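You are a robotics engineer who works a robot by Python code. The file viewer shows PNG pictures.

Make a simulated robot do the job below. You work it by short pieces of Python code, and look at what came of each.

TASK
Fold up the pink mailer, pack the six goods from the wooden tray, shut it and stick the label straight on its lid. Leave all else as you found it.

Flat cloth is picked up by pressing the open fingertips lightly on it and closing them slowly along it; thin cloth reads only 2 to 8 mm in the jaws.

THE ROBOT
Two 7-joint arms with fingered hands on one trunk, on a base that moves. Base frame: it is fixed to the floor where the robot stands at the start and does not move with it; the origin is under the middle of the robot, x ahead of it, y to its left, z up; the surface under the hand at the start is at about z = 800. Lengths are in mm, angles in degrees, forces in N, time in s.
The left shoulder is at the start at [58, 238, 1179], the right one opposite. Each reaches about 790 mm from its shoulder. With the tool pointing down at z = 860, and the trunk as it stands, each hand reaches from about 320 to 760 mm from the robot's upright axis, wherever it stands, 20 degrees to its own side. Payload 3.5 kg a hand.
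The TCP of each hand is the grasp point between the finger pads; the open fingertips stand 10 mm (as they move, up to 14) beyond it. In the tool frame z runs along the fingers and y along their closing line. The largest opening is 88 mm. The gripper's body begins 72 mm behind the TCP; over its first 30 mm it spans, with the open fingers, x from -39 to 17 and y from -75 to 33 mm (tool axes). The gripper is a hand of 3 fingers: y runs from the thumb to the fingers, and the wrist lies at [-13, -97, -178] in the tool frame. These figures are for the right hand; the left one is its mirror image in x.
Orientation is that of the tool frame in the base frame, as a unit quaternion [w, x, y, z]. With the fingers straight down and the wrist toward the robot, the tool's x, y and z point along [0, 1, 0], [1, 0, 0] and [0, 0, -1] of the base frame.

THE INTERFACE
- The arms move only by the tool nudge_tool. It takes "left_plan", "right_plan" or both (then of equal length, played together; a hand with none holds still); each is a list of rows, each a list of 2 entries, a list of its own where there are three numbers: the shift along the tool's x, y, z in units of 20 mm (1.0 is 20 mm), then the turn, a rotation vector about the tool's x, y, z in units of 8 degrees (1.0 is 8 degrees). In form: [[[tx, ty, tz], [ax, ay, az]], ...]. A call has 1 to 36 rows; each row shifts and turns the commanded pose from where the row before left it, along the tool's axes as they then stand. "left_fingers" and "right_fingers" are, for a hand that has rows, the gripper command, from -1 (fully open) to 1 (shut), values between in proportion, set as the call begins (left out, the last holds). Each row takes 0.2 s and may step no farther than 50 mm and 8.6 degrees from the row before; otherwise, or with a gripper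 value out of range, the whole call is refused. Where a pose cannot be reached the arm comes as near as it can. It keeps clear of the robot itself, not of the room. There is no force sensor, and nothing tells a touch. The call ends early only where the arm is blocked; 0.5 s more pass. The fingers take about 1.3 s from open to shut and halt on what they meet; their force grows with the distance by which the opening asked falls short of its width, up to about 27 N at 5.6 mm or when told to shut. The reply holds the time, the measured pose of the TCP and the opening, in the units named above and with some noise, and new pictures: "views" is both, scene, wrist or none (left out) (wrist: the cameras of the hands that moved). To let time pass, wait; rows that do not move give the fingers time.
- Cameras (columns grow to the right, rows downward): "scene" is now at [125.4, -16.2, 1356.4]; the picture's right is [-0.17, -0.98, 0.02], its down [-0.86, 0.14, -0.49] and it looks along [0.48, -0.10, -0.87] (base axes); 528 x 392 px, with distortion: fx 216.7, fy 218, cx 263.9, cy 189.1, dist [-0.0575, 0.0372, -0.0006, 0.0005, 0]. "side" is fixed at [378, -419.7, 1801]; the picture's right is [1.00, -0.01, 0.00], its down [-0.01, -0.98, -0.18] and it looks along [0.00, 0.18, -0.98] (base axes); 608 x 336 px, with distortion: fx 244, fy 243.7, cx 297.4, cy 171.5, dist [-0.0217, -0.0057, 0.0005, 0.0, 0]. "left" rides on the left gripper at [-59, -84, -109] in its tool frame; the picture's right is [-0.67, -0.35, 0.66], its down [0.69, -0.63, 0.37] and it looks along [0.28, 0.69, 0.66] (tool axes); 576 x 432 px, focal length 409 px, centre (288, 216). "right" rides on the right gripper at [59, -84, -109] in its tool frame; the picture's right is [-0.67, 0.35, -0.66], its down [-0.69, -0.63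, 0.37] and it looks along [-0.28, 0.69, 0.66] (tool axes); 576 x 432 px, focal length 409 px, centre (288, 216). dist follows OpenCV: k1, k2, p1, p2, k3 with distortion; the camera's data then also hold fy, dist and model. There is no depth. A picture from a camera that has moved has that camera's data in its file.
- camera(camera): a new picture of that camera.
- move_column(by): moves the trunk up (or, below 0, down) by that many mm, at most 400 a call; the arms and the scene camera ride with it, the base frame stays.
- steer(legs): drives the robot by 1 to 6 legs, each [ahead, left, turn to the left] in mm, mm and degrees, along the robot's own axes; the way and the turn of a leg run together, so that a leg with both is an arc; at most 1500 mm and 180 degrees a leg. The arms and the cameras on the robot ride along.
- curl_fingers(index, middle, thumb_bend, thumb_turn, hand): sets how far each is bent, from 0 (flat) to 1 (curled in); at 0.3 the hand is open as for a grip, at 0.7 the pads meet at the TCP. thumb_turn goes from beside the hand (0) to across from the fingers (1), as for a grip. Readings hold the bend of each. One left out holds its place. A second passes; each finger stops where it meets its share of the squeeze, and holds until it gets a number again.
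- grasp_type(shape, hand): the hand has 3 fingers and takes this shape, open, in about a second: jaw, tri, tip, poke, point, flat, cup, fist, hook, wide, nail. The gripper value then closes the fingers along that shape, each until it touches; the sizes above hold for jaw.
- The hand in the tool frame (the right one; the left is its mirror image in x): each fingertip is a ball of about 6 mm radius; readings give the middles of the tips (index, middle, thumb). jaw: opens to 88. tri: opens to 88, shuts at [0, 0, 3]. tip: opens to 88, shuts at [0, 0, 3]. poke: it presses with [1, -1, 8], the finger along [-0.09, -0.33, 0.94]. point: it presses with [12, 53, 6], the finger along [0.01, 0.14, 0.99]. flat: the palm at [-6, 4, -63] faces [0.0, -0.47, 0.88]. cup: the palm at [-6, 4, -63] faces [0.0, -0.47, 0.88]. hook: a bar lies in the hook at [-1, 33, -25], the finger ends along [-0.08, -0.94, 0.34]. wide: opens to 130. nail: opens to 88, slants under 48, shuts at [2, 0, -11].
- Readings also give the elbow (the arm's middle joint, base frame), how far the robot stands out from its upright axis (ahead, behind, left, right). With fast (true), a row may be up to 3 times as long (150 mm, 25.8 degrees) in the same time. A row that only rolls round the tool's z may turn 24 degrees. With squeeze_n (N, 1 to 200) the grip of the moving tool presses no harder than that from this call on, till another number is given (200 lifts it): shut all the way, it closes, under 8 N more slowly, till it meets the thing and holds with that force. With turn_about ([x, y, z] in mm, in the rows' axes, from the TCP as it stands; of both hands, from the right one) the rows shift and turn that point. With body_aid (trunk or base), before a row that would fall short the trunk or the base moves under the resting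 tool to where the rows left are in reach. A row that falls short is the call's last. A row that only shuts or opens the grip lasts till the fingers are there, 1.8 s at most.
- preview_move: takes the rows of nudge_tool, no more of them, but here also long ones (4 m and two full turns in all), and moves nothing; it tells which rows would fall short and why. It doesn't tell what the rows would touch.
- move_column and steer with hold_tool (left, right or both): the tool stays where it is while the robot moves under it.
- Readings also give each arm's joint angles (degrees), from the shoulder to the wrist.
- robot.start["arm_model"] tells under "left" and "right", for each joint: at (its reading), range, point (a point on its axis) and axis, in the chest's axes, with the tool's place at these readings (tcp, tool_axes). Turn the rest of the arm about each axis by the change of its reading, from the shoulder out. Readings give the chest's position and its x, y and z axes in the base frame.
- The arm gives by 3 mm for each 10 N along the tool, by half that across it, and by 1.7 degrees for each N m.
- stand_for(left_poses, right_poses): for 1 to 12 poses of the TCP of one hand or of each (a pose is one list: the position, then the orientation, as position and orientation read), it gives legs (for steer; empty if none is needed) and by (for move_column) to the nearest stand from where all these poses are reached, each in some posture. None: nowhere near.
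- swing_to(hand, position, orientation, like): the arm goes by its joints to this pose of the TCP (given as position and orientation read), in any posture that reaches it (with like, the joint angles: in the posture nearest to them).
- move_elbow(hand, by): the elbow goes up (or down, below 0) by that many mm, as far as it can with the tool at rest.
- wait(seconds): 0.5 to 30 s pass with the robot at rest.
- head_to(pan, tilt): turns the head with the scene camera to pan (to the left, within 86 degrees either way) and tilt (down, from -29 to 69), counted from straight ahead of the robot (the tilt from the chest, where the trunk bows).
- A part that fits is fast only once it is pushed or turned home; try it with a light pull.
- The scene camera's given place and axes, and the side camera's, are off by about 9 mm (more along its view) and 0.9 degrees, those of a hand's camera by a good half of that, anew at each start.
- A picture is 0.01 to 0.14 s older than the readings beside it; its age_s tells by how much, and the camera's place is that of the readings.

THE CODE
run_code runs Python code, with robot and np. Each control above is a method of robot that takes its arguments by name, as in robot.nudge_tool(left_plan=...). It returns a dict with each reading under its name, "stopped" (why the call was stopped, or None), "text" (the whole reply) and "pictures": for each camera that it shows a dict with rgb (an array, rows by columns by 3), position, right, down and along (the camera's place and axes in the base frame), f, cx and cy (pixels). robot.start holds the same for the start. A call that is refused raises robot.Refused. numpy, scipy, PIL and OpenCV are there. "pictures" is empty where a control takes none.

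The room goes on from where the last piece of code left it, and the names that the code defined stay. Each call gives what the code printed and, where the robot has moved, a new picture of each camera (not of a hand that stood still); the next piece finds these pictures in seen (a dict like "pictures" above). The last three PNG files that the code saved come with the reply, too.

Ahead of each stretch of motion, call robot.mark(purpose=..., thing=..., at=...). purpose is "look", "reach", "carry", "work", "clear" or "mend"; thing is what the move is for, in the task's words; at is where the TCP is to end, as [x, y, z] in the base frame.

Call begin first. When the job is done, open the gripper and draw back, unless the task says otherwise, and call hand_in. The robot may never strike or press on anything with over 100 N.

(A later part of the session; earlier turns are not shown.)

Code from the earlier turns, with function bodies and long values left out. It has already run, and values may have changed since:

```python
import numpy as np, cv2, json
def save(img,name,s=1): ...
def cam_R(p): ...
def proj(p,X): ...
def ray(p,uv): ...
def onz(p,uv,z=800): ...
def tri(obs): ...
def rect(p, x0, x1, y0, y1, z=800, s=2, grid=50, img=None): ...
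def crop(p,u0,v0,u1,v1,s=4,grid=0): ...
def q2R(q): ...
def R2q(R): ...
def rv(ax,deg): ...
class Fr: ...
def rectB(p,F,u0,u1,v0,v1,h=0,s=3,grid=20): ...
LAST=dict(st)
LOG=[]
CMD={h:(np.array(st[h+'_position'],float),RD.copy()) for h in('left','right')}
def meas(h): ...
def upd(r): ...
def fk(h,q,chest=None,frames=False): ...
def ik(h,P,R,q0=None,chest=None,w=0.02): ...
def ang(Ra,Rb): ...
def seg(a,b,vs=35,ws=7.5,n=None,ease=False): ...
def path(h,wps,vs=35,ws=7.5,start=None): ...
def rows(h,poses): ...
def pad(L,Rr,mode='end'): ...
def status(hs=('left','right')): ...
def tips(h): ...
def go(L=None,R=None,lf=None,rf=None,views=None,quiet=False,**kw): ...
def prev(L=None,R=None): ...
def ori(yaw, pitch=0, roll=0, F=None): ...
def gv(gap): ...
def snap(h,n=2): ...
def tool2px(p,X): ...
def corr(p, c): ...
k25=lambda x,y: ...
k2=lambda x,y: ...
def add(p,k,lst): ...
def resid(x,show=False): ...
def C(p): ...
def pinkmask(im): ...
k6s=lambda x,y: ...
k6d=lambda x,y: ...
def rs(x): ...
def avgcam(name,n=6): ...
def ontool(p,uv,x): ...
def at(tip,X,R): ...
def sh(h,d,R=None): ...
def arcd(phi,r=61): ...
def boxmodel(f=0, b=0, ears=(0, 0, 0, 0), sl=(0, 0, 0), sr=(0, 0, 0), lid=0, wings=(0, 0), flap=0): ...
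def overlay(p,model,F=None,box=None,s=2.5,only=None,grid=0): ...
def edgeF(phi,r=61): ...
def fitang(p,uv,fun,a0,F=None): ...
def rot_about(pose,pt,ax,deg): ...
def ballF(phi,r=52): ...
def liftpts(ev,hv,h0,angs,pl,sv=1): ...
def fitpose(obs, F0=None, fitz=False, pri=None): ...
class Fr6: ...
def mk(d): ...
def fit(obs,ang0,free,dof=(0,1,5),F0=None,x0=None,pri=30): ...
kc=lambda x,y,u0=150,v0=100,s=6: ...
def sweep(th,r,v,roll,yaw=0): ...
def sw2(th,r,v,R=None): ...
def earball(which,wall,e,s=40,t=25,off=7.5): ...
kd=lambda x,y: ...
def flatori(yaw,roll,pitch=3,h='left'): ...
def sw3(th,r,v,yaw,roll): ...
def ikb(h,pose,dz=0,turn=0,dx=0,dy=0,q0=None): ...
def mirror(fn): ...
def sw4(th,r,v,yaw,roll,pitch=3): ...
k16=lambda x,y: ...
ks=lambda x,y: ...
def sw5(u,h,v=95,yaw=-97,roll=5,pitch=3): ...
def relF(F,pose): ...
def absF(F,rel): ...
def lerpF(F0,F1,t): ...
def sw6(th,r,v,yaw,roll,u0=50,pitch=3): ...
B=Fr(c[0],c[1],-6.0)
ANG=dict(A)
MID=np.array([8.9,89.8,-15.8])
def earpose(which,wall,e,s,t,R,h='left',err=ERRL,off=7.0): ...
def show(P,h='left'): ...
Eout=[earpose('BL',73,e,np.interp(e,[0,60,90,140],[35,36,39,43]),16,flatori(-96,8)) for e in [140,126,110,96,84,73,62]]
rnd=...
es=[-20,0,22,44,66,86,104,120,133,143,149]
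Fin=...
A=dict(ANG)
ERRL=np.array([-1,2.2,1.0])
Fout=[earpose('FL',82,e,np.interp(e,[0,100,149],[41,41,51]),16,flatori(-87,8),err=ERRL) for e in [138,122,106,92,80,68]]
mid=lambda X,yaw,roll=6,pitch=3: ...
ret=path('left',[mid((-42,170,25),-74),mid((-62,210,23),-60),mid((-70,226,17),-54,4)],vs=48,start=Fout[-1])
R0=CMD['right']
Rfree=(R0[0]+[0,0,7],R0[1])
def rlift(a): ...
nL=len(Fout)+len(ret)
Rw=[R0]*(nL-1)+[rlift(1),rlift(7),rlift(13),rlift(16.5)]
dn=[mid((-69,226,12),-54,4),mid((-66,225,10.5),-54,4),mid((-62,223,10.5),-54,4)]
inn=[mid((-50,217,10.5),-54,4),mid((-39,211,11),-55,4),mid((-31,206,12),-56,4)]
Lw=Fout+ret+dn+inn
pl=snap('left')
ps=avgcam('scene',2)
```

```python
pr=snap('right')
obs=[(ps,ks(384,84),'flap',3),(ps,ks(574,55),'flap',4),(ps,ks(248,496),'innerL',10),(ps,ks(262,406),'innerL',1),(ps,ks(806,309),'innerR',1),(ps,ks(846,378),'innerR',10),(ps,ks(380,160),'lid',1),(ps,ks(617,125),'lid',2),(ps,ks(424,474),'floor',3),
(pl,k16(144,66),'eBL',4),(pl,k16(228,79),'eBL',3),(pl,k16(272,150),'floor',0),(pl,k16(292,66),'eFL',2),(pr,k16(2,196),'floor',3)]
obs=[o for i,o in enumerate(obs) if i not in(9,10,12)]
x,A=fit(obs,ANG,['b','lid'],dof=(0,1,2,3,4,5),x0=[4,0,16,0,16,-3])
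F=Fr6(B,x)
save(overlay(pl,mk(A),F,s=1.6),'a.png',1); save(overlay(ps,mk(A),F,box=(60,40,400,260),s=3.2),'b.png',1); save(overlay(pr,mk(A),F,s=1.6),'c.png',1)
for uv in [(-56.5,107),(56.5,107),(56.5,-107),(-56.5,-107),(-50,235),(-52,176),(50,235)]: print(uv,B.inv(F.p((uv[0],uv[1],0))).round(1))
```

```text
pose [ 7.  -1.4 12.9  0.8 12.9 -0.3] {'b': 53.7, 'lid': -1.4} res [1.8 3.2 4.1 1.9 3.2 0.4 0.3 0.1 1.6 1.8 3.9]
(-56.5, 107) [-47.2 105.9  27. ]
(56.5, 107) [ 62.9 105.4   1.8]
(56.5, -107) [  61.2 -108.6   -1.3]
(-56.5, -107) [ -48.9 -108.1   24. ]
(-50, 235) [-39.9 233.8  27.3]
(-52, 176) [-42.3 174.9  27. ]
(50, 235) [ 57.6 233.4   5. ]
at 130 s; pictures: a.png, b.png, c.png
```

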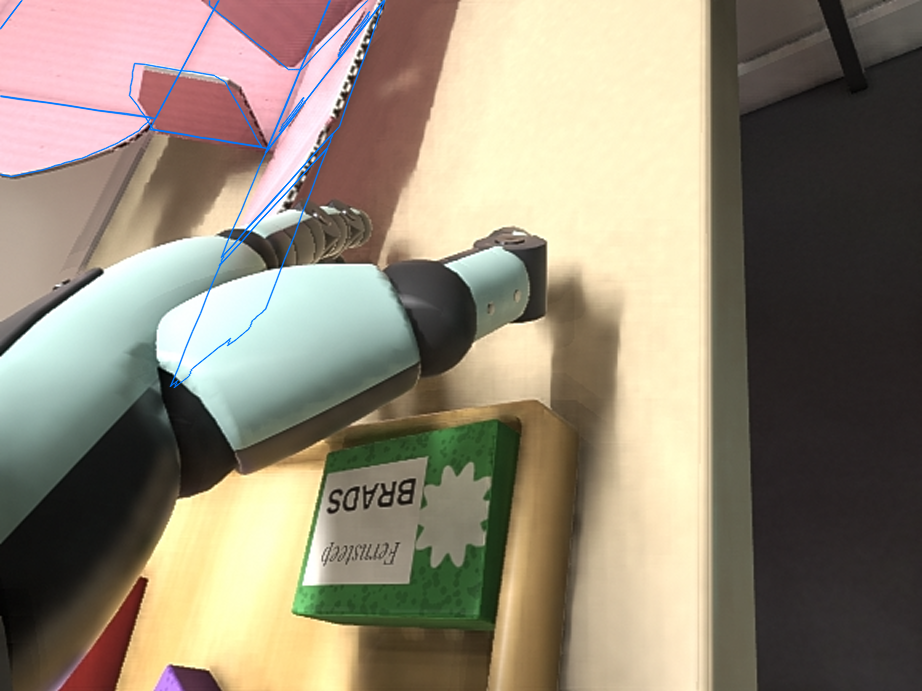

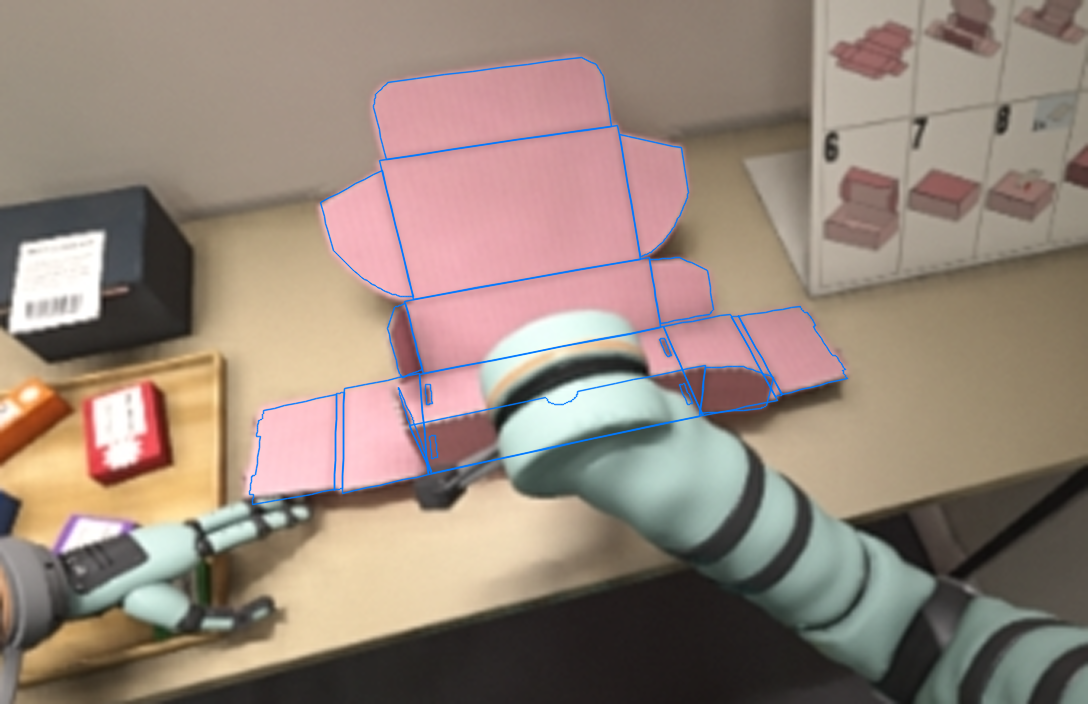

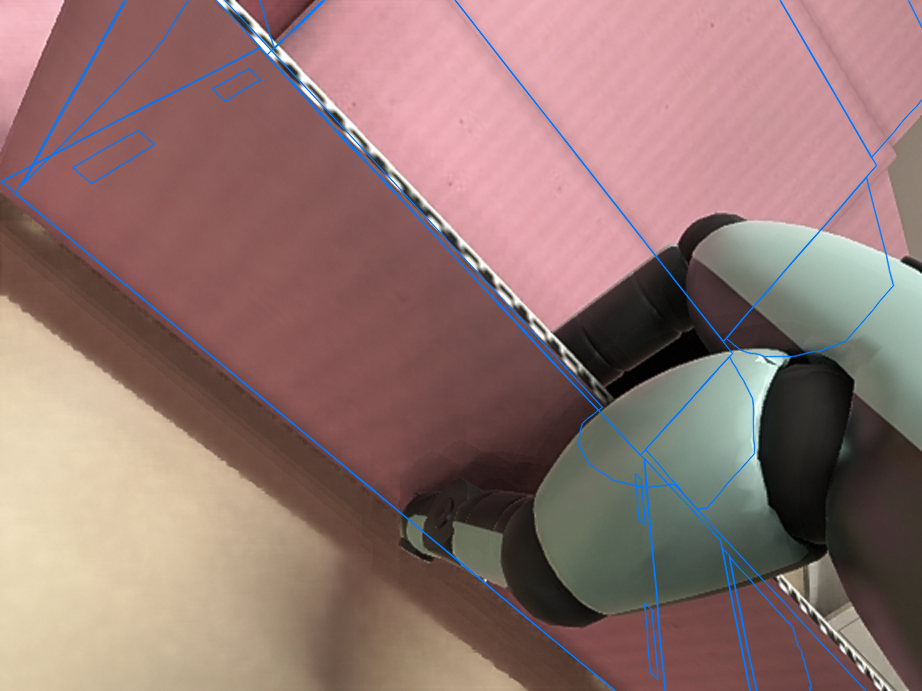

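```python
pts=[((-21,203,17),-60,4,3),((-12,201,27),-65,4,3),((-6,197,40),-71,3,4),((-1,190,54),-77,2,7),((2,180,68),-83,1,11),((4,167,81),-88,0,16),((4,152,91),-90,0,21),((4,143,95),-90,0,24)]
Lw=[mid(X,y,r_,p_) for X,y,r_,p_ in pts]
Rw=[rlift(15),rlift(10),rlift(4),rlift(-1),R0]
show(Lw)
robot.mark(purpose='work',thing='left side wall of the pink mailer (fold up)',at=list(map(float,Lw[-1][0])))
go(Lw,Rw)
pl=snap('left'); ps=avgcam('scene',2); pr=snap('right')
A=dict(ANG); A.update(l1=62,l2=15,l3=12,b=60)
save(overlay(pl,mk(A),s=1.6),'a.png',1); save(overlay(ps,mk(A),box=(60,40,400,260),s=3.2),'b.png',1); save(overlay(pr,mk(A),s=1.6),'c.png',1)
```

```text
[[-40.0, 199.0, 22.0], [-20.0, 201.0, 16.0], [-103.0, 236.0, 20.0]]
[[-31.0, 199.0, 32.0], [-11.0, 199.0, 26.0], [-90.0, 242.0, 30.0]]
[[-25.0, 197.0, 44.0], [-5.0, 195.0, 39.0], [-79.0, 246.0, 41.0]]
[[-20.0, 193.0, 58.0], [0.0, 188.0, 53.0], [-68.0, 247.0, 50.0]]
[[-17.0, 185.0, 71.0], [3.0, 178.0, 67.0], [-58.0, 244.0, 58.0]]
[[-14.0, 174.0, 83.0], [5.0, 165.0, 80.0], [-49.0, 235.0, 64.0]]
[[-13.0, 160.0, 92.0], [5.0, 150.0, 90.0], [-47.0, 220.0, 67.0]]
[[-13.0, 151.0, 95.0], [5.0, 141.0, 94.0], [-47.0, 210.0, 68.0]]
t 132.5
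left B [ -6.4 218.2  42.5] err [-2.5  1.7 -0.5] aerr [-0.4 -0.1  0.3] gap 55.9 bend [0.0, 0.06, 0.91, 0.32] q [20.8, 36.1, 2.0, 101.9, 127.0, -103.3, -30.9] elb [199.8, 374.3, 887.5]
   tips(B) [[-16.5, 152.7, 94.8], [3.2, 147.7, 84.4], [-50.3, 210.5, 69.8]] tool [[-10.3, 81.2, -20.6], [9.4, 81.5, -9.0], [-43.9, 18.1, -21.8]]
right B [-53.2   6.4  14.7] err [0.  4.5 7.7] aerr [-0.1 -0.5  0.4] gap 0.0 bend [0.71, 0.72, 0.68, 1.0] q [35.2, 16.1, -54.3, 122.2, 31.8, -125.1, 104.4] elb [115.6, -311.9, 858.7]
   tips(B) [[-52.5, 11.3, 12.1], [-53.4, -1.7, 12.1], [-61.9, 7.1, 11.9]] tool [[4.9, -0.1, 2.6], [-8.1, -0.1, 2.6], [0.1, -9.1, 1.3]]
at 133 s; pictures: scene, right, left, side, a.png, b.png, c.png
```

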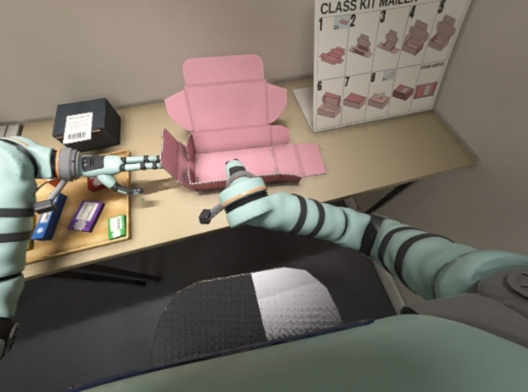

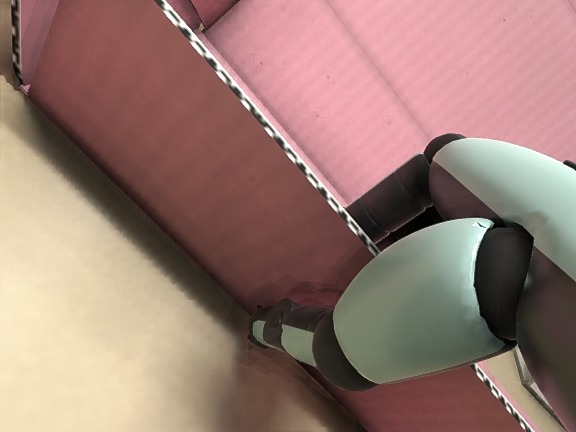

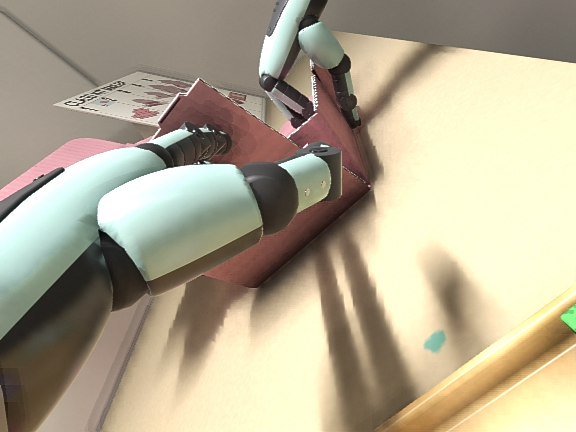

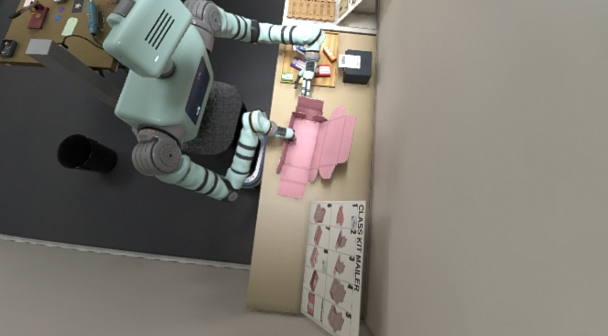

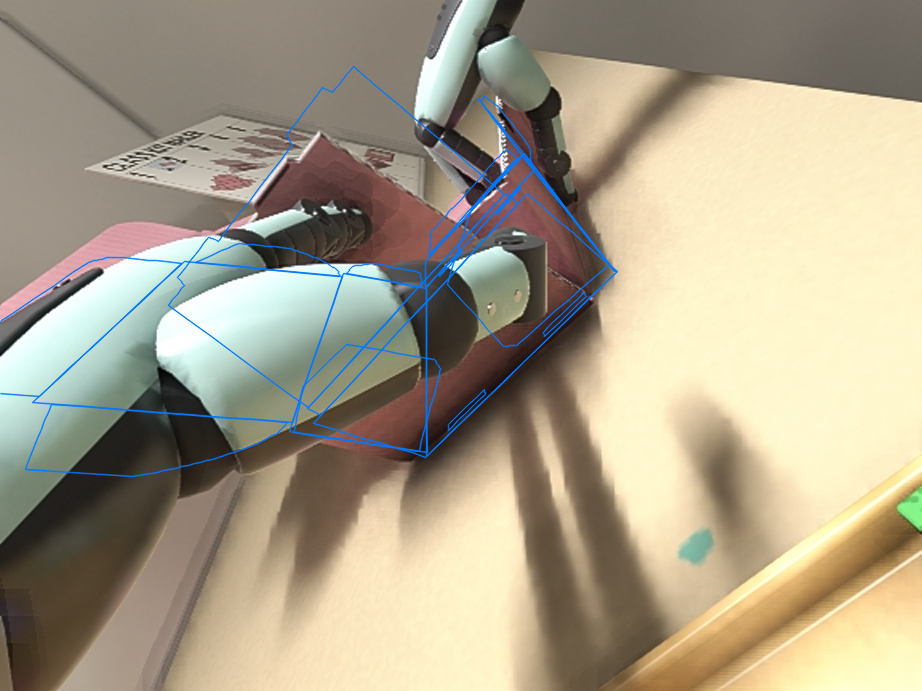

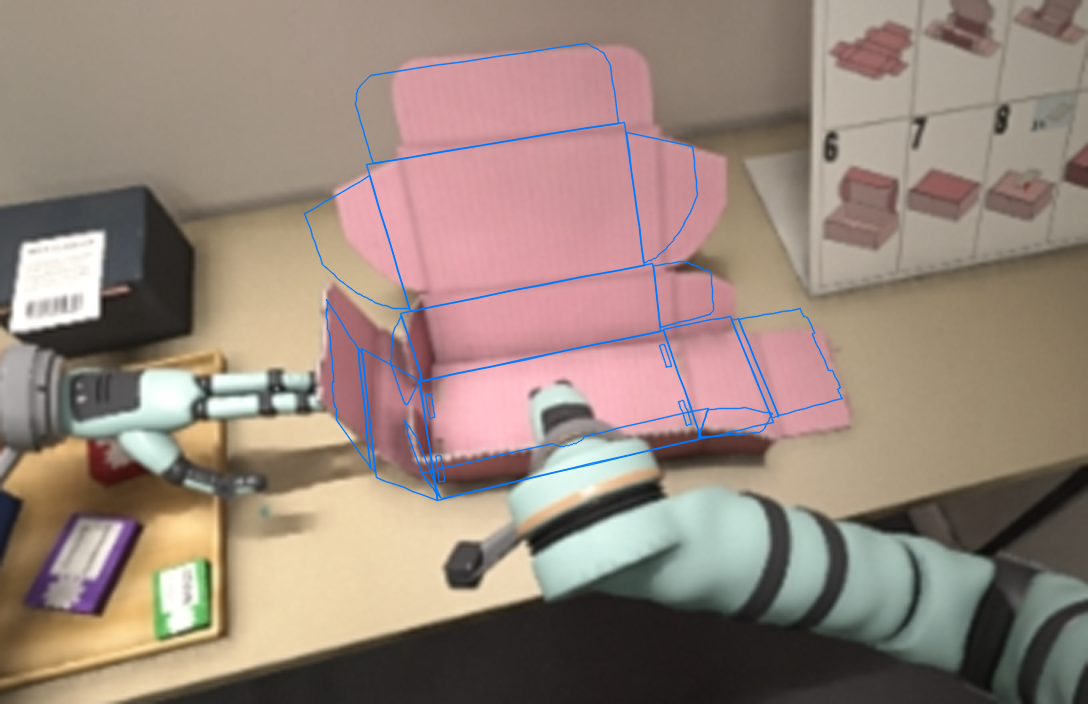

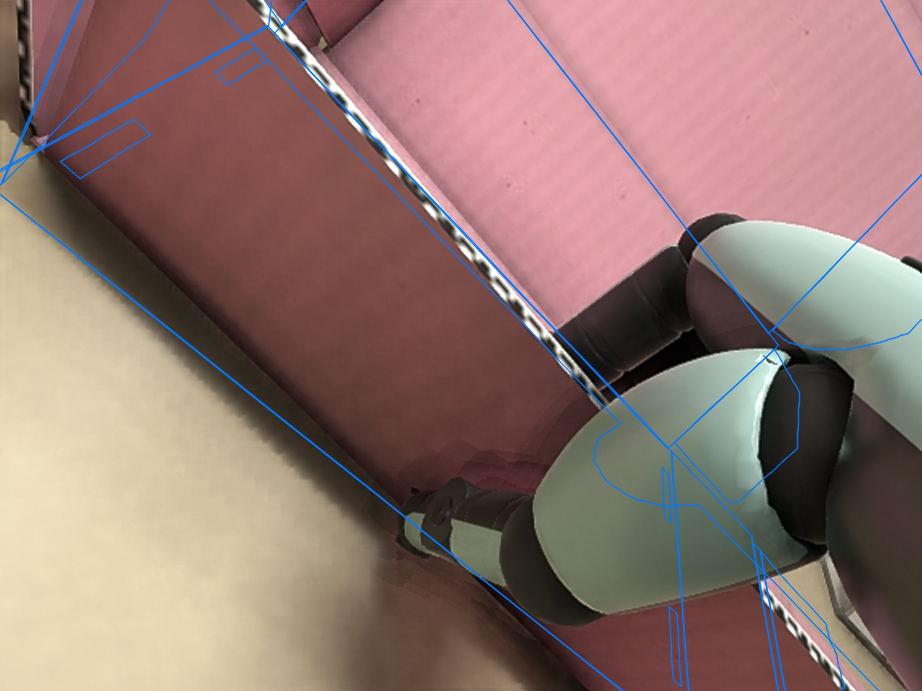

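```python
obs=[(ps,ks(406,59),'flap',3),(ps,ks(626,45),'flap',4),(ps,ks(826,326),'innerR',1),(ps,ks(851,427),'innerR',10),(ps,ks(398,148),'lid',1),(ps,ks(661,126),'lid',2),(ps,ks(331,284),'innerL',1),
(pl,k16(318,132),'innerL',10),(pl,k16(596,301),'floor',3),(pl,k16(412,460),'floor',0),(pr,k16(39,143),'floor',3),(pr,k16(323,48),'floor',0),(pr,k16(22,80),'outerL',(3,3,3,2))]
obs.pop(-1)
A.update(l1=55,l2=22,l3=20)
x,A=fit(obs,A,['b','lid','l1','l2','l3'],dof=(0,1,5),x0=[5,-5,0,0,0,-6])
F=Fr6(B,x)
save(overlay(pl,mk(A),F,s=1.6),'a.png',1); save(overlay(ps,mk(A),F,box=(130,40,340,210),s=5),'b.png',1); save(overlay(pr,mk(A),F,s=1.6),'c.png',1)
```

```text
pose [ 1.1 -5.6  0.   0.   0.  -7. ] {'b': 58.5, 'lid': -0.3, 'l1': 54.9, 'l2': 16.6, 'l3': 14.6} res [0.8 0.6 2.9 0.7 0.5 1.2 0.9 0.4 1.9 1.5 0.4 1.5]
at 133 s; pictures: a.png, b.png, c.png
```

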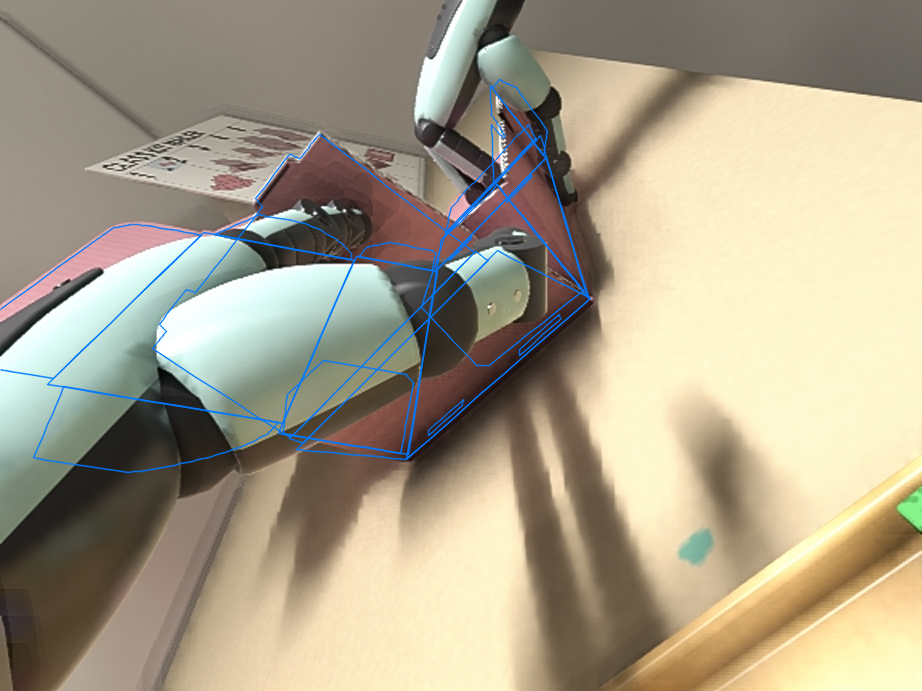

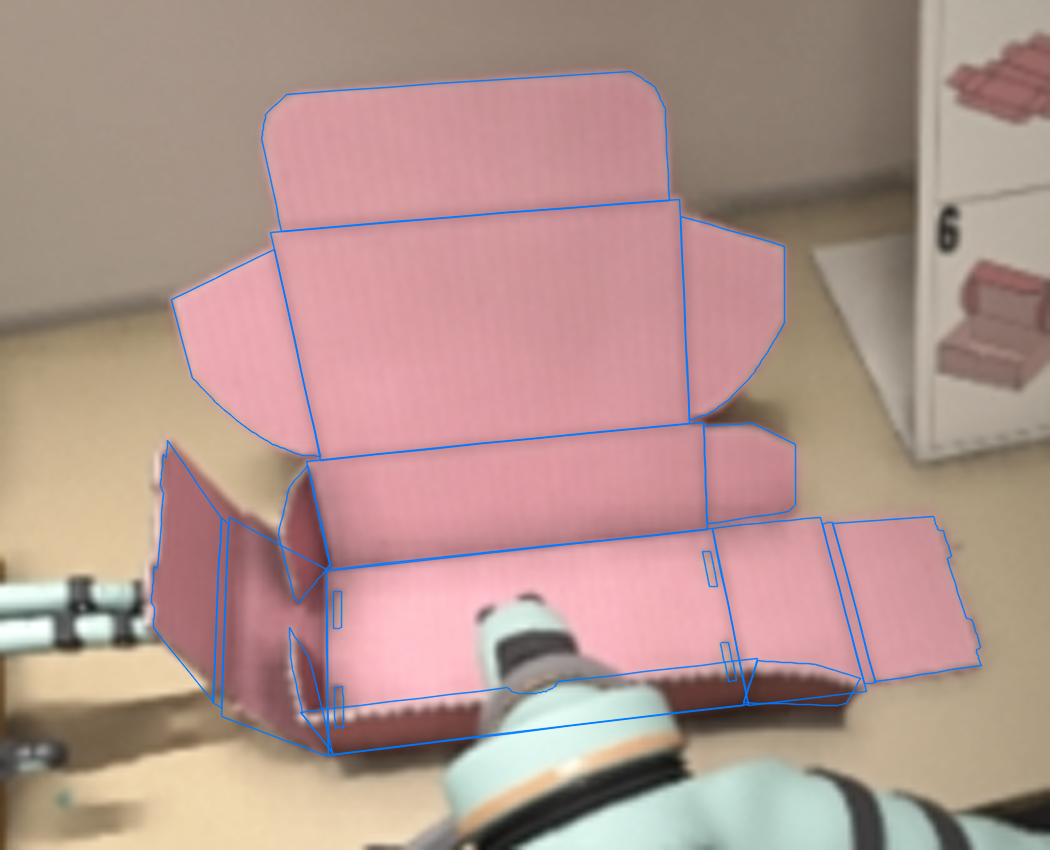

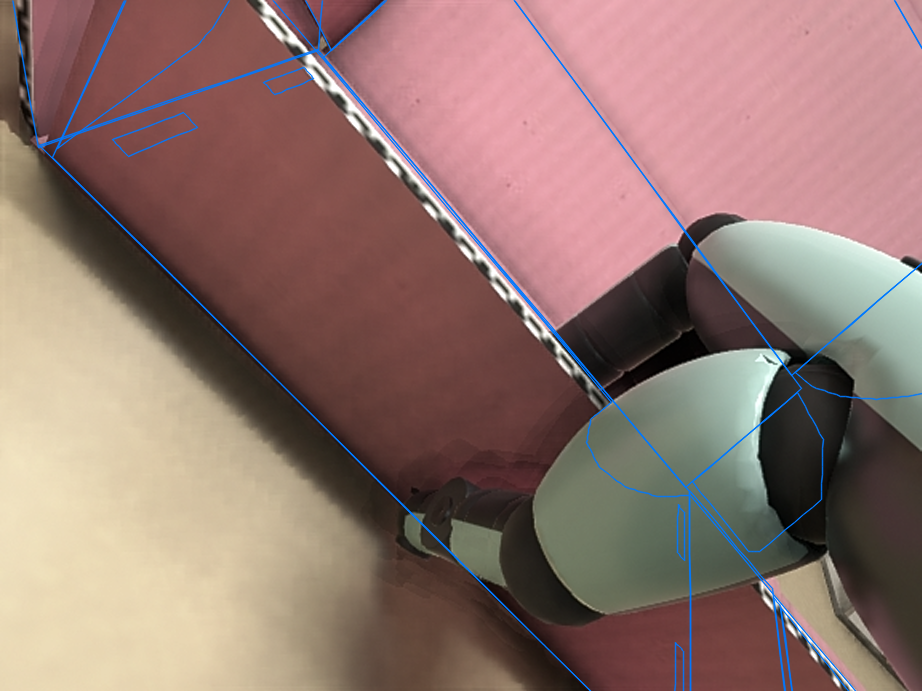

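```python
c=B.p((1.1,-5.6,0)); B=Fr(c[0],c[1],-13.0); ANG=dict(A); status()
ERRL=np.array([-2,1.5,0.])
def jawpose(v,h,g,pitch,u,side=1,err=None):
    # fingertip centres (mean of index and middle) at (u, side*v, h); hand heads inward
    err=ERRL if err is None else err
    R=ori(-90*side,pitch); return at((2*side,g/2+5.5,3),np.array([u,side*v,h])-err,R)
def showj(P,g):
    for p in P: print([B.inv(p[0]+p[1]@np.array(t)).round(0).tolist() for t in ((0,g/2+5.5,3),(0,-g/2-6,2.5))])
p1=jawpose(152,89,76,30,-26)
Lw=seg(CMD['left'],p1,n=5)+[jawpose(v,h,76,pt,u) for v,h,pt,u in [(146,92,31,-26),(136,97,33,-25),(122,101,35,-24),(106,102,38,-23),(91,100,40,-22),(80,96,42,-22)]]
showj(Lw,76); r=prev(L=Lw)
```

```text
left B [-34.8 221.2  42.5] err [-2.7  1.4 -0.5] aerr [-0.4 -0.1  0.3] gap 55.9 bend [0.0, 0.06, 0.91, 0.32] q [20.8, 36.1, 2.0, 101.9, 127.0, -103.3, -30.9] elb [199.8, 374.3, 887.5]
   tips(B) [[-36.8, 154.9, 94.8], [-16.6, 152.4, 84.4], [-77.4, 208.2, 69.8]] tool [[-10.3, 81.2, -20.6], [9.4, 81.5, -9.0], [-43.9, 18.1, -21.8]]
right B [-55.3   5.3  14.7] err [-0.5  4.4  7.7] aerr [-0.1 -0.5  0.4] gap 0.0 bend [0.71, 0.72, 0.68, 1.0] q [35.2, 16.1, -54.3, 122.2, 31.8, -125.1, 104.4] elb [115.6, -311.9, 858.7]
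   tips(B) [[-55.3, 10.2, 12.1], [-54.5, -2.8, 12.1], [-64.1, 4.9, 11.9]] tool [[4.9, -0.1, 2.6], [-8.1, -0.1, 2.6], [0.1, -9.1, 1.3]]
[[-27.0, 173.0, 64.0], [-35.0, 252.0, 27.0]]
[[-27.0, 168.0, 70.0], [-32.0, 246.0, 32.0]]
[[-26.0, 162.0, 77.0], [-30.0, 239.0, 37.0]]
[[-26.0, 156.0, 83.0], [-28.0, 233.0, 41.0]]
[[-26.0, 150.0, 89.0], [-26.0, 227.0, 46.0]]
[[-26.0, 144.0, 92.0], [-26.0, 220.0, 47.0]]
[[-25.0, 134.0, 97.0], [-25.0, 208.0, 50.0]]
[[-24.0, 120.0, 101.0], [-24.0, 192.0, 51.0]]
[[-23.0, 104.0, 102.0], [-23.0, 174.0, 49.0]]
[[-22.0, 89.0, 100.0], [-22.0, 157.0, 44.0]]
[[-22.0, 79.0, 96.0], [-22.0, 144.0, 38.0]]
every row is in reach
left fingertips at the last pose, as now bent (base frame): [[398.0, -30.0, 941.0], [413.0, -43.0, 944.0], [374.0, 24.0, 900.0]]
at 133 s; pictures: scene, side
```

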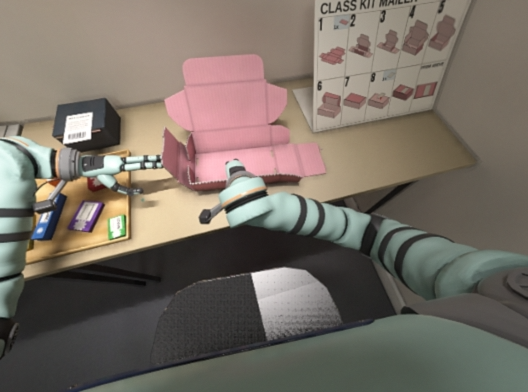

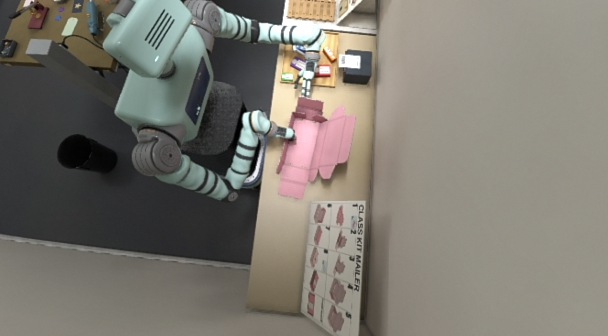

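```python
print(LAST['left_shape'],LAST['right_shape'])
sh_=[ (round(l['time'],1),l['left_shape']) for l in LOG]
out=[]; 
for t,s in sh_:
    if not out or out[-1][1]!=s: out.append((t,s))
print(out)
r=robot.camera(camera='side'); print(r['text'][:1500])
```

```text
fingers jaw
[(3.6, 'jaw'), (34.1, 'nail'), (56.1, 'fingers')]
taken
at 133 s; pictures: none, as the robot has not moved
```

```python
Lw=[at(MID,np.array(X)-ERRL,flatori(-90,0,p_)) for X,p_ in [((-17,134,99),24),((-16,120,103),24),((-15,107,104),24)]]
go(Lw)
r=upd(robot.grasp_type(shape='jaw',hand='left')); status(['left'])
pl=snap('left'); ps=avgcam('scene',2); pr=snap('right')
A=dict(ANG); A.update(l1=68,l2=20,l3=18)
save(overlay(pl,mk(A),s=1.6),'a.png',1); save(overlay(ps,mk(A),box=(130,40,340,210),s=5),'b.png',1); save(overlay(pr,mk(A),s=1.6),'c.png',1)
```

```text
t 134.0
left B [-23.5 182.7  53.1] err [-1.6  1.6  0.1] aerr [-0.3 -0.1  0.5] gap 56.7 bend [0.01, 0.0, 0.93, 0.3] q [27.9, 33.9, -3.5, 98.9, 128.2, -106.1, -29.4] elb [229.2, 352.4, 889.2]
   tips(B) [[-32.2, 117.6, 106.3], [-12.9, 105.7, 111.4], [-67.5, 174.5, 80.5]] tool [[-9.1, 81.2, -21.8], [10.1, 94.2, -21.5], [-44.0, 18.5, -21.8]]
left B [-23.5 182.8  52.9] err [-1.6  1.7 -0.1] aerr [-0.3 -0.1  0.5] gap 83.1 bend [0.3, 0.3, 0.33, 0.92] q [27.8, 33.9, -3.5, 99.0, 128.2, -106.0, -29.4] elb [229.2, 352.4, 889.2]
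   tips(B) [[-28.3, 137.7, 71.4], [-14.4, 135.3, 70.4], [-27.8, 225.9, 31.5]] tool [[-5.1, 48.7, 1.6], [8.8, 50.6, 3.6], [-4.0, -48.1, 1.8]]
at 135 s; pictures: scene, left, side, a.png, b.png, c.png
```

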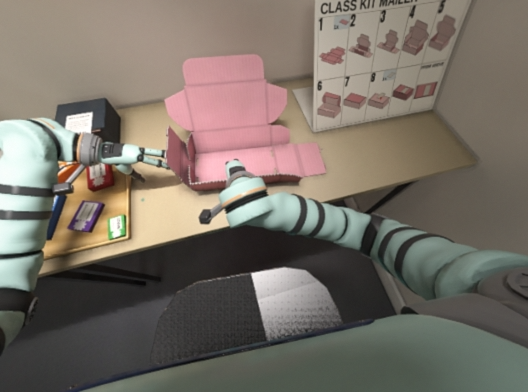

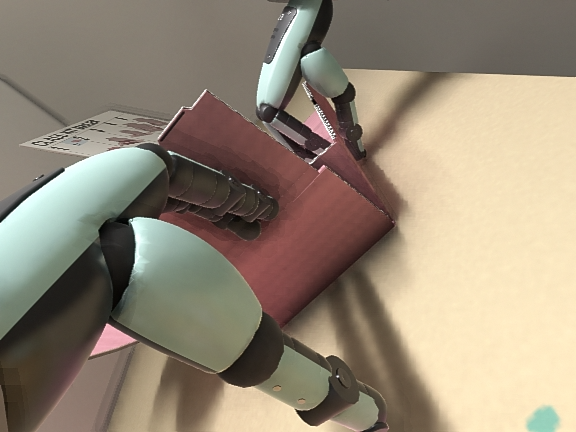

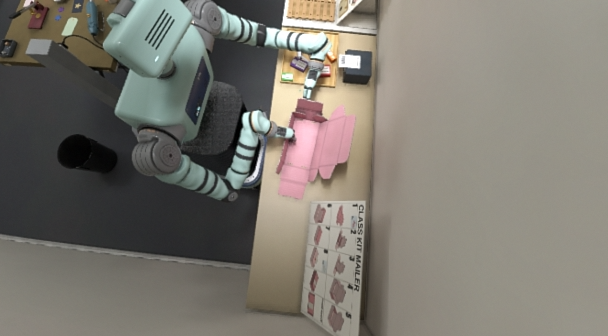

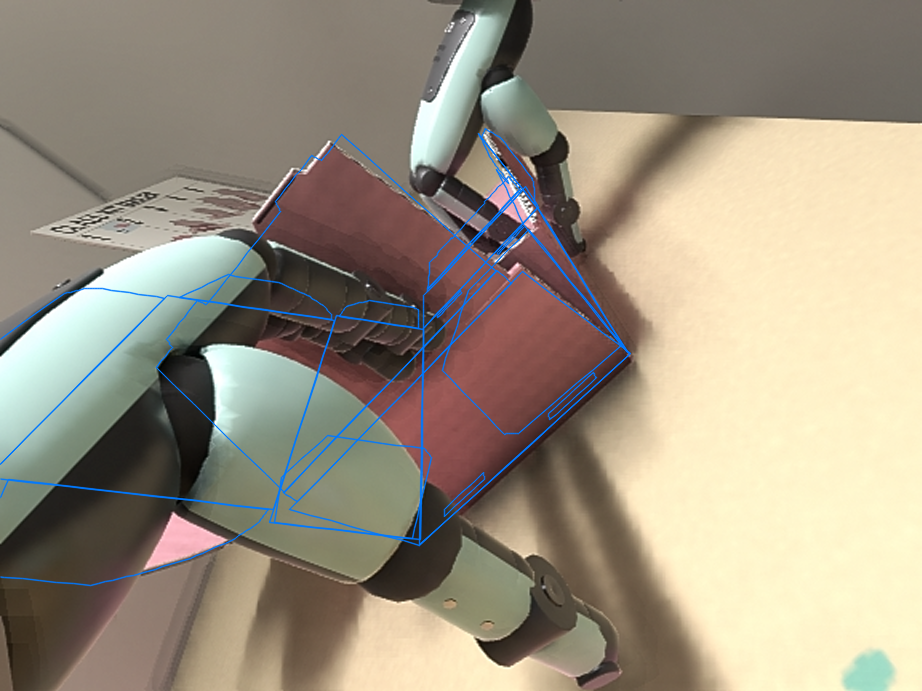

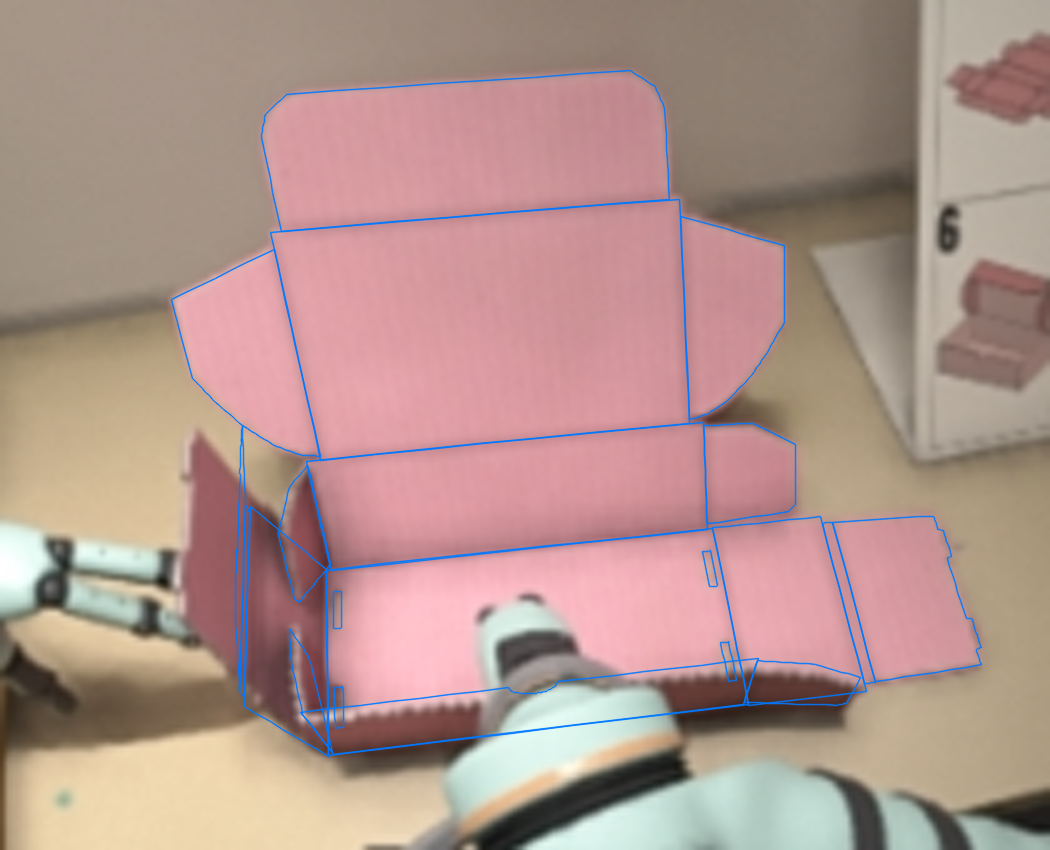

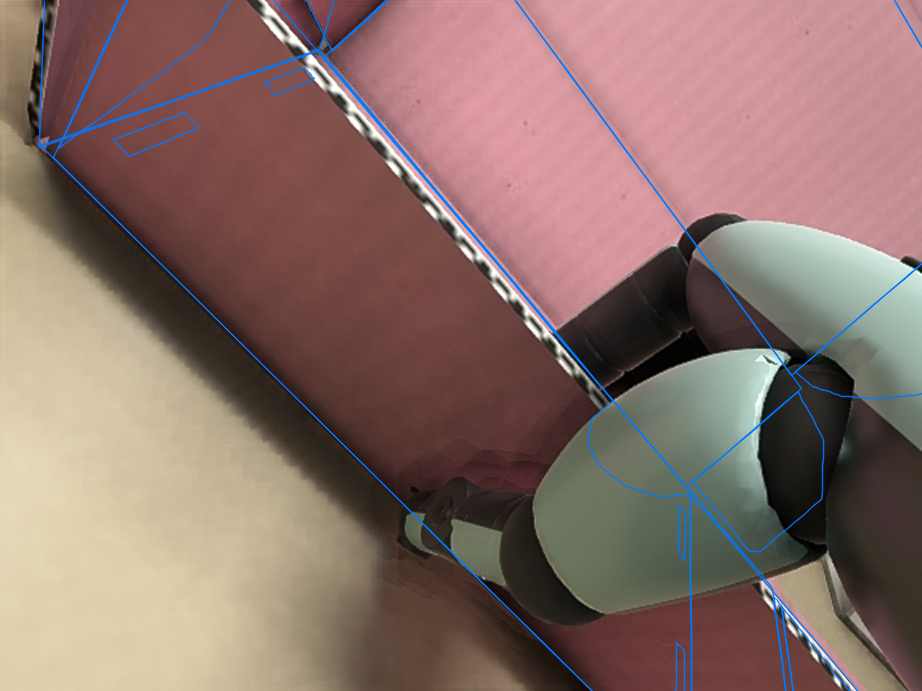

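```python
ERRL=np.array([-1.6,1.6,0.])
g=62
Lw=[jawpose(v,h,g,pt,-21) for v,h,pt in [(137,76,27),(127,88,30),(116,96,33),(103,100,36),(90,99,38),(79,93,40),(71,85,40),(67,77,40)]]
showj(Lw,g)
robot.mark(purpose='work',thing='left inner wall of the pink mailer (roll in)',at=list(map(float,jawpose(94,28,8,0,-21)[0])))
go(Lw,lf=gv(g))
pl=snap('left'); ps=avgcam('scene',2); pr=snap('right')
A=dict(ANG); A.update(l1=88,l2=46,l3=44,eFL=90,eBL=90)
save(overlay(pl,mk(A),s=1.6),'a.png',1); save(overlay(ps,mk(A),box=(130,40,340,210),s=5),'b.png',1); save(overlay(pr,mk(A),s=1.6),'c.png',1)
```

```text
[[-21.0, 135.0, 76.0], [-21.0, 201.0, 43.0]]
[[-21.0, 125.0, 88.0], [-21.0, 189.0, 52.0]]
[[-21.0, 114.0, 96.0], [-21.0, 176.0, 56.0]]
[[-21.0, 101.0, 100.0], [-21.0, 161.0, 57.0]]
[[-21.0, 88.0, 99.0], [-21.0, 147.0, 54.0]]
[[-21.0, 77.0, 93.0], [-21.0, 134.0, 46.0]]
[[-21.0, 69.0, 85.0], [-21.0, 126.0, 38.0]]
[[-21.0, 65.0, 77.0], [-21.0, 122.0, 30.0]]
t 137.1
left B [-22.3  97.3  57.3] err [-0.9  2.   1.5] aerr [-0.4 -0.   0.3] gap 61.8 bend [0.42, 0.41, 0.42, 0.99] q [26.6, 20.2, -3.6, 96.5, 126.1, -99.4, -36.4] elb [211.9, 288.4, 856.7]
   tips(B) [[-28.1, 67.4, 78.9], [-12.4, 66.4, 80.0], [-22.8, 124.1, 30.7]] tool [[-6.0, 36.8, 2.9], [9.7, 38.3, 2.8], [-0.4, -37.6, 2.9]]
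at 137 s; pictures: scene, left, side, a.png, b.png, c.png
```

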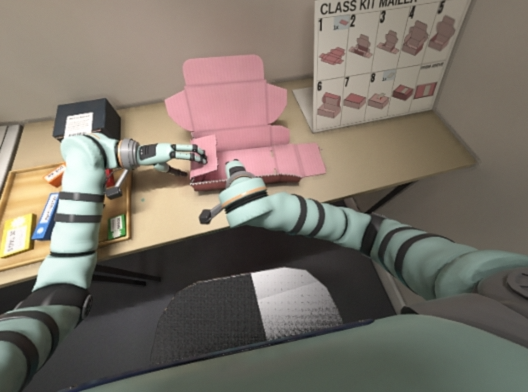

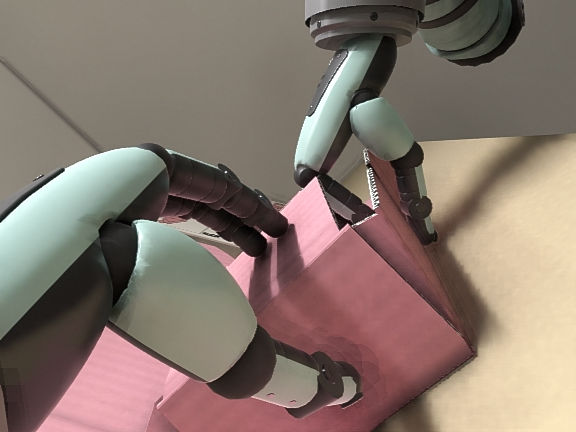

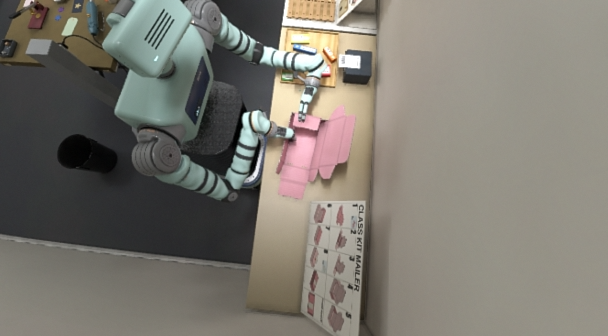

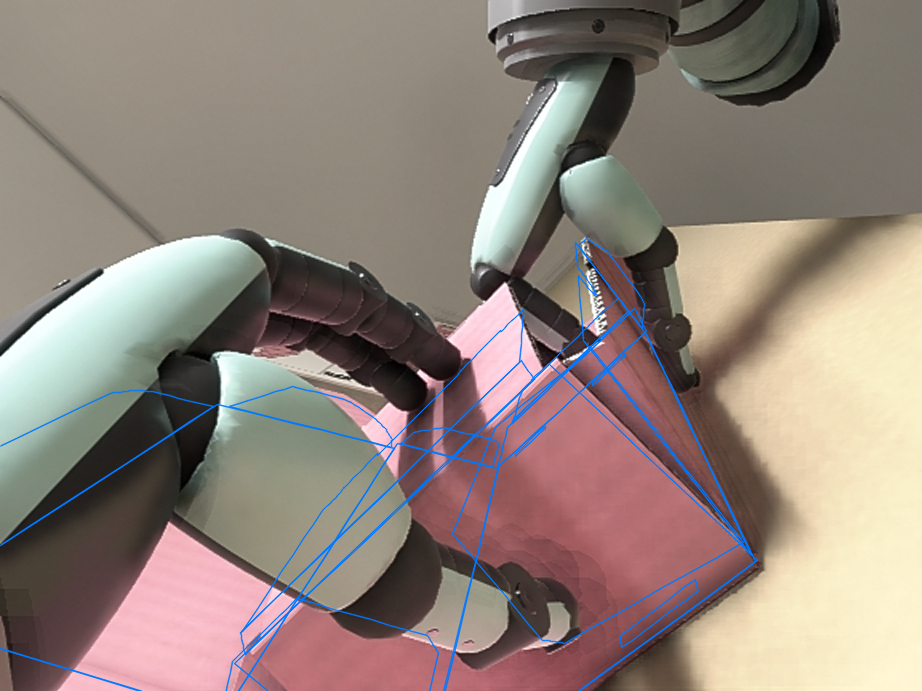

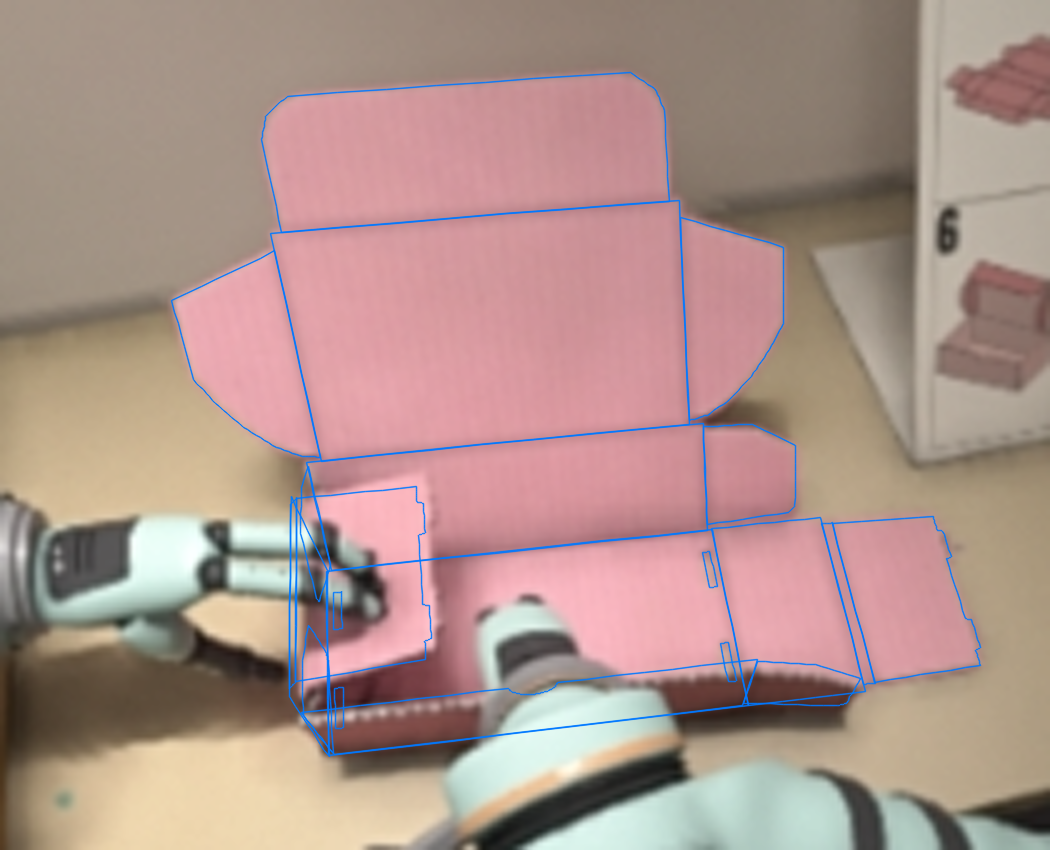

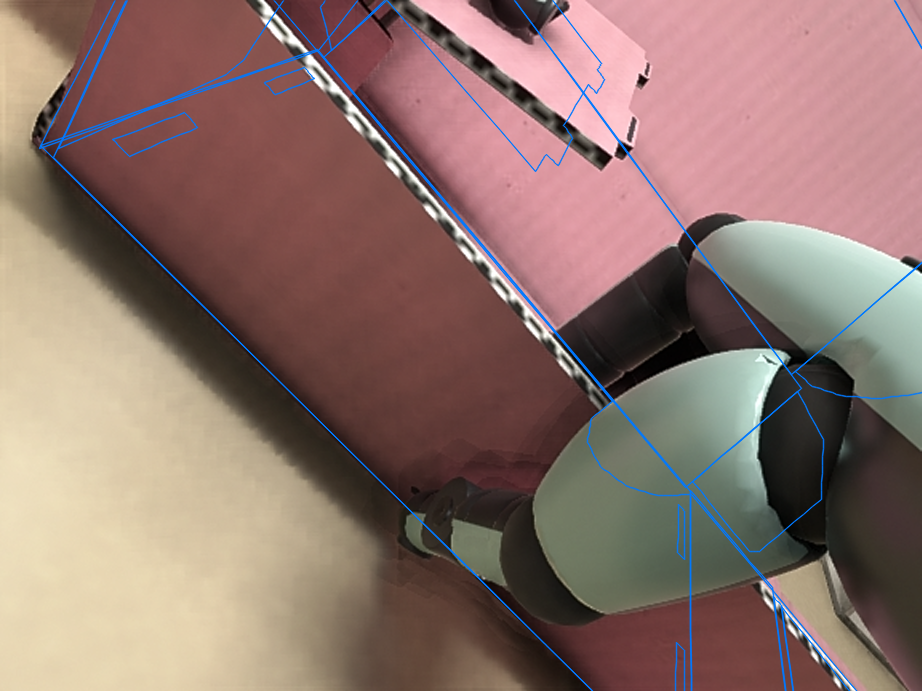

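```python
ERRL=np.array([-1,2,1.5])
Lw=[jawpose(66.5,62,48.4,32,-21),jawpose(73,48,34.8,24,-21),jawpose(80,39,26,16,-21),jawpose(78.5,36.5,26,11,-21)]
for p,g in zip(Lw,[48.4,34.8,26,26]): showj([p],g)
r=go(Lw,lf=gv(26)); print(r['text'][:600])
pl=snap('left'); ps=avgcam('scene',2); pr=snap('right')
A=dict(ANG); A.update(l1=89,l2=76,l3=76,eFL=90,eBL=90)
save(overlay(pl,mk(A),s=1.6),'a.png',1); save(overlay(ps,mk(A),box=(130,40,340,210),s=5),'b.png',1); save(overlay(pr,mk(A),s=1.6),'c.png',1)
```

```text
[[-22.0, 65.0, 60.0], [-22.0, 116.0, 29.0]]
[[-22.0, 71.0, 46.0], [-22.0, 114.0, 28.0]]
[[-22.0, 78.0, 38.0], [-22.0, 114.0, 28.0]]
[[-22.0, 76.0, 35.0], [-22.0, 113.0, 28.0]]
t 138.2
left B [-22.8  96.   53.7] err [-0.8  0.7 19.3] aerr [-3.3 -0.5  0.4] gap 46.8 bend [0.44, 0.43, 0.5, 1.0] q [35.3, 27.8, -15.5, 104.4, 110.3, -102.5, -16.5] elb [258.2, 301.1, 890.3]
   tips(B) [[-28.3, 61.9, 60.8], [-12.8, 60.1, 61.1], [-22.5, 117.8, 45.0]] tool [[-5.7, 34.7, 1.5], [9.8, 36.6, 1.8], [0.4, -23.3, 3.1]]
time: 138.2
left_position: [412.0, -5.2, 853.7]
left_orientation: [0.124, 0.986, -0.109, -0.009]
left_finger_gap: 46.8
left_shape: jaw
left_bend: [0.44, 0.43, 0.5, 1.0]
left_fingertips: [[-5.7, 34.7, 1.5], [9.8, 36.6, 1.8], [0.4, -23.3, 3.1]]
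left_joint angles: [35.3, 27.8, -15.5, 104.4, 110.3, -102.5, -16.5]
left_elbow: [258.2, 301.1, 890.3]
right_position: [359.3, -87.0, 813.7]
right_orientation: [0.065, 0.762, 0.642, 0.053]
right_finger_gap: 0.0
right_shape: jaw
right_bend: [0.71, 0.72, 0.68, 1.0]
right_fingertips: [[4.8, 1.0, 2.9], [-9.2, 0.9, 1.9], [-1.0, -8.0, 1.8]]
right_joint angles: [
at 138 s; pictures: scene, left, side, a.png, b.png, c.png
```

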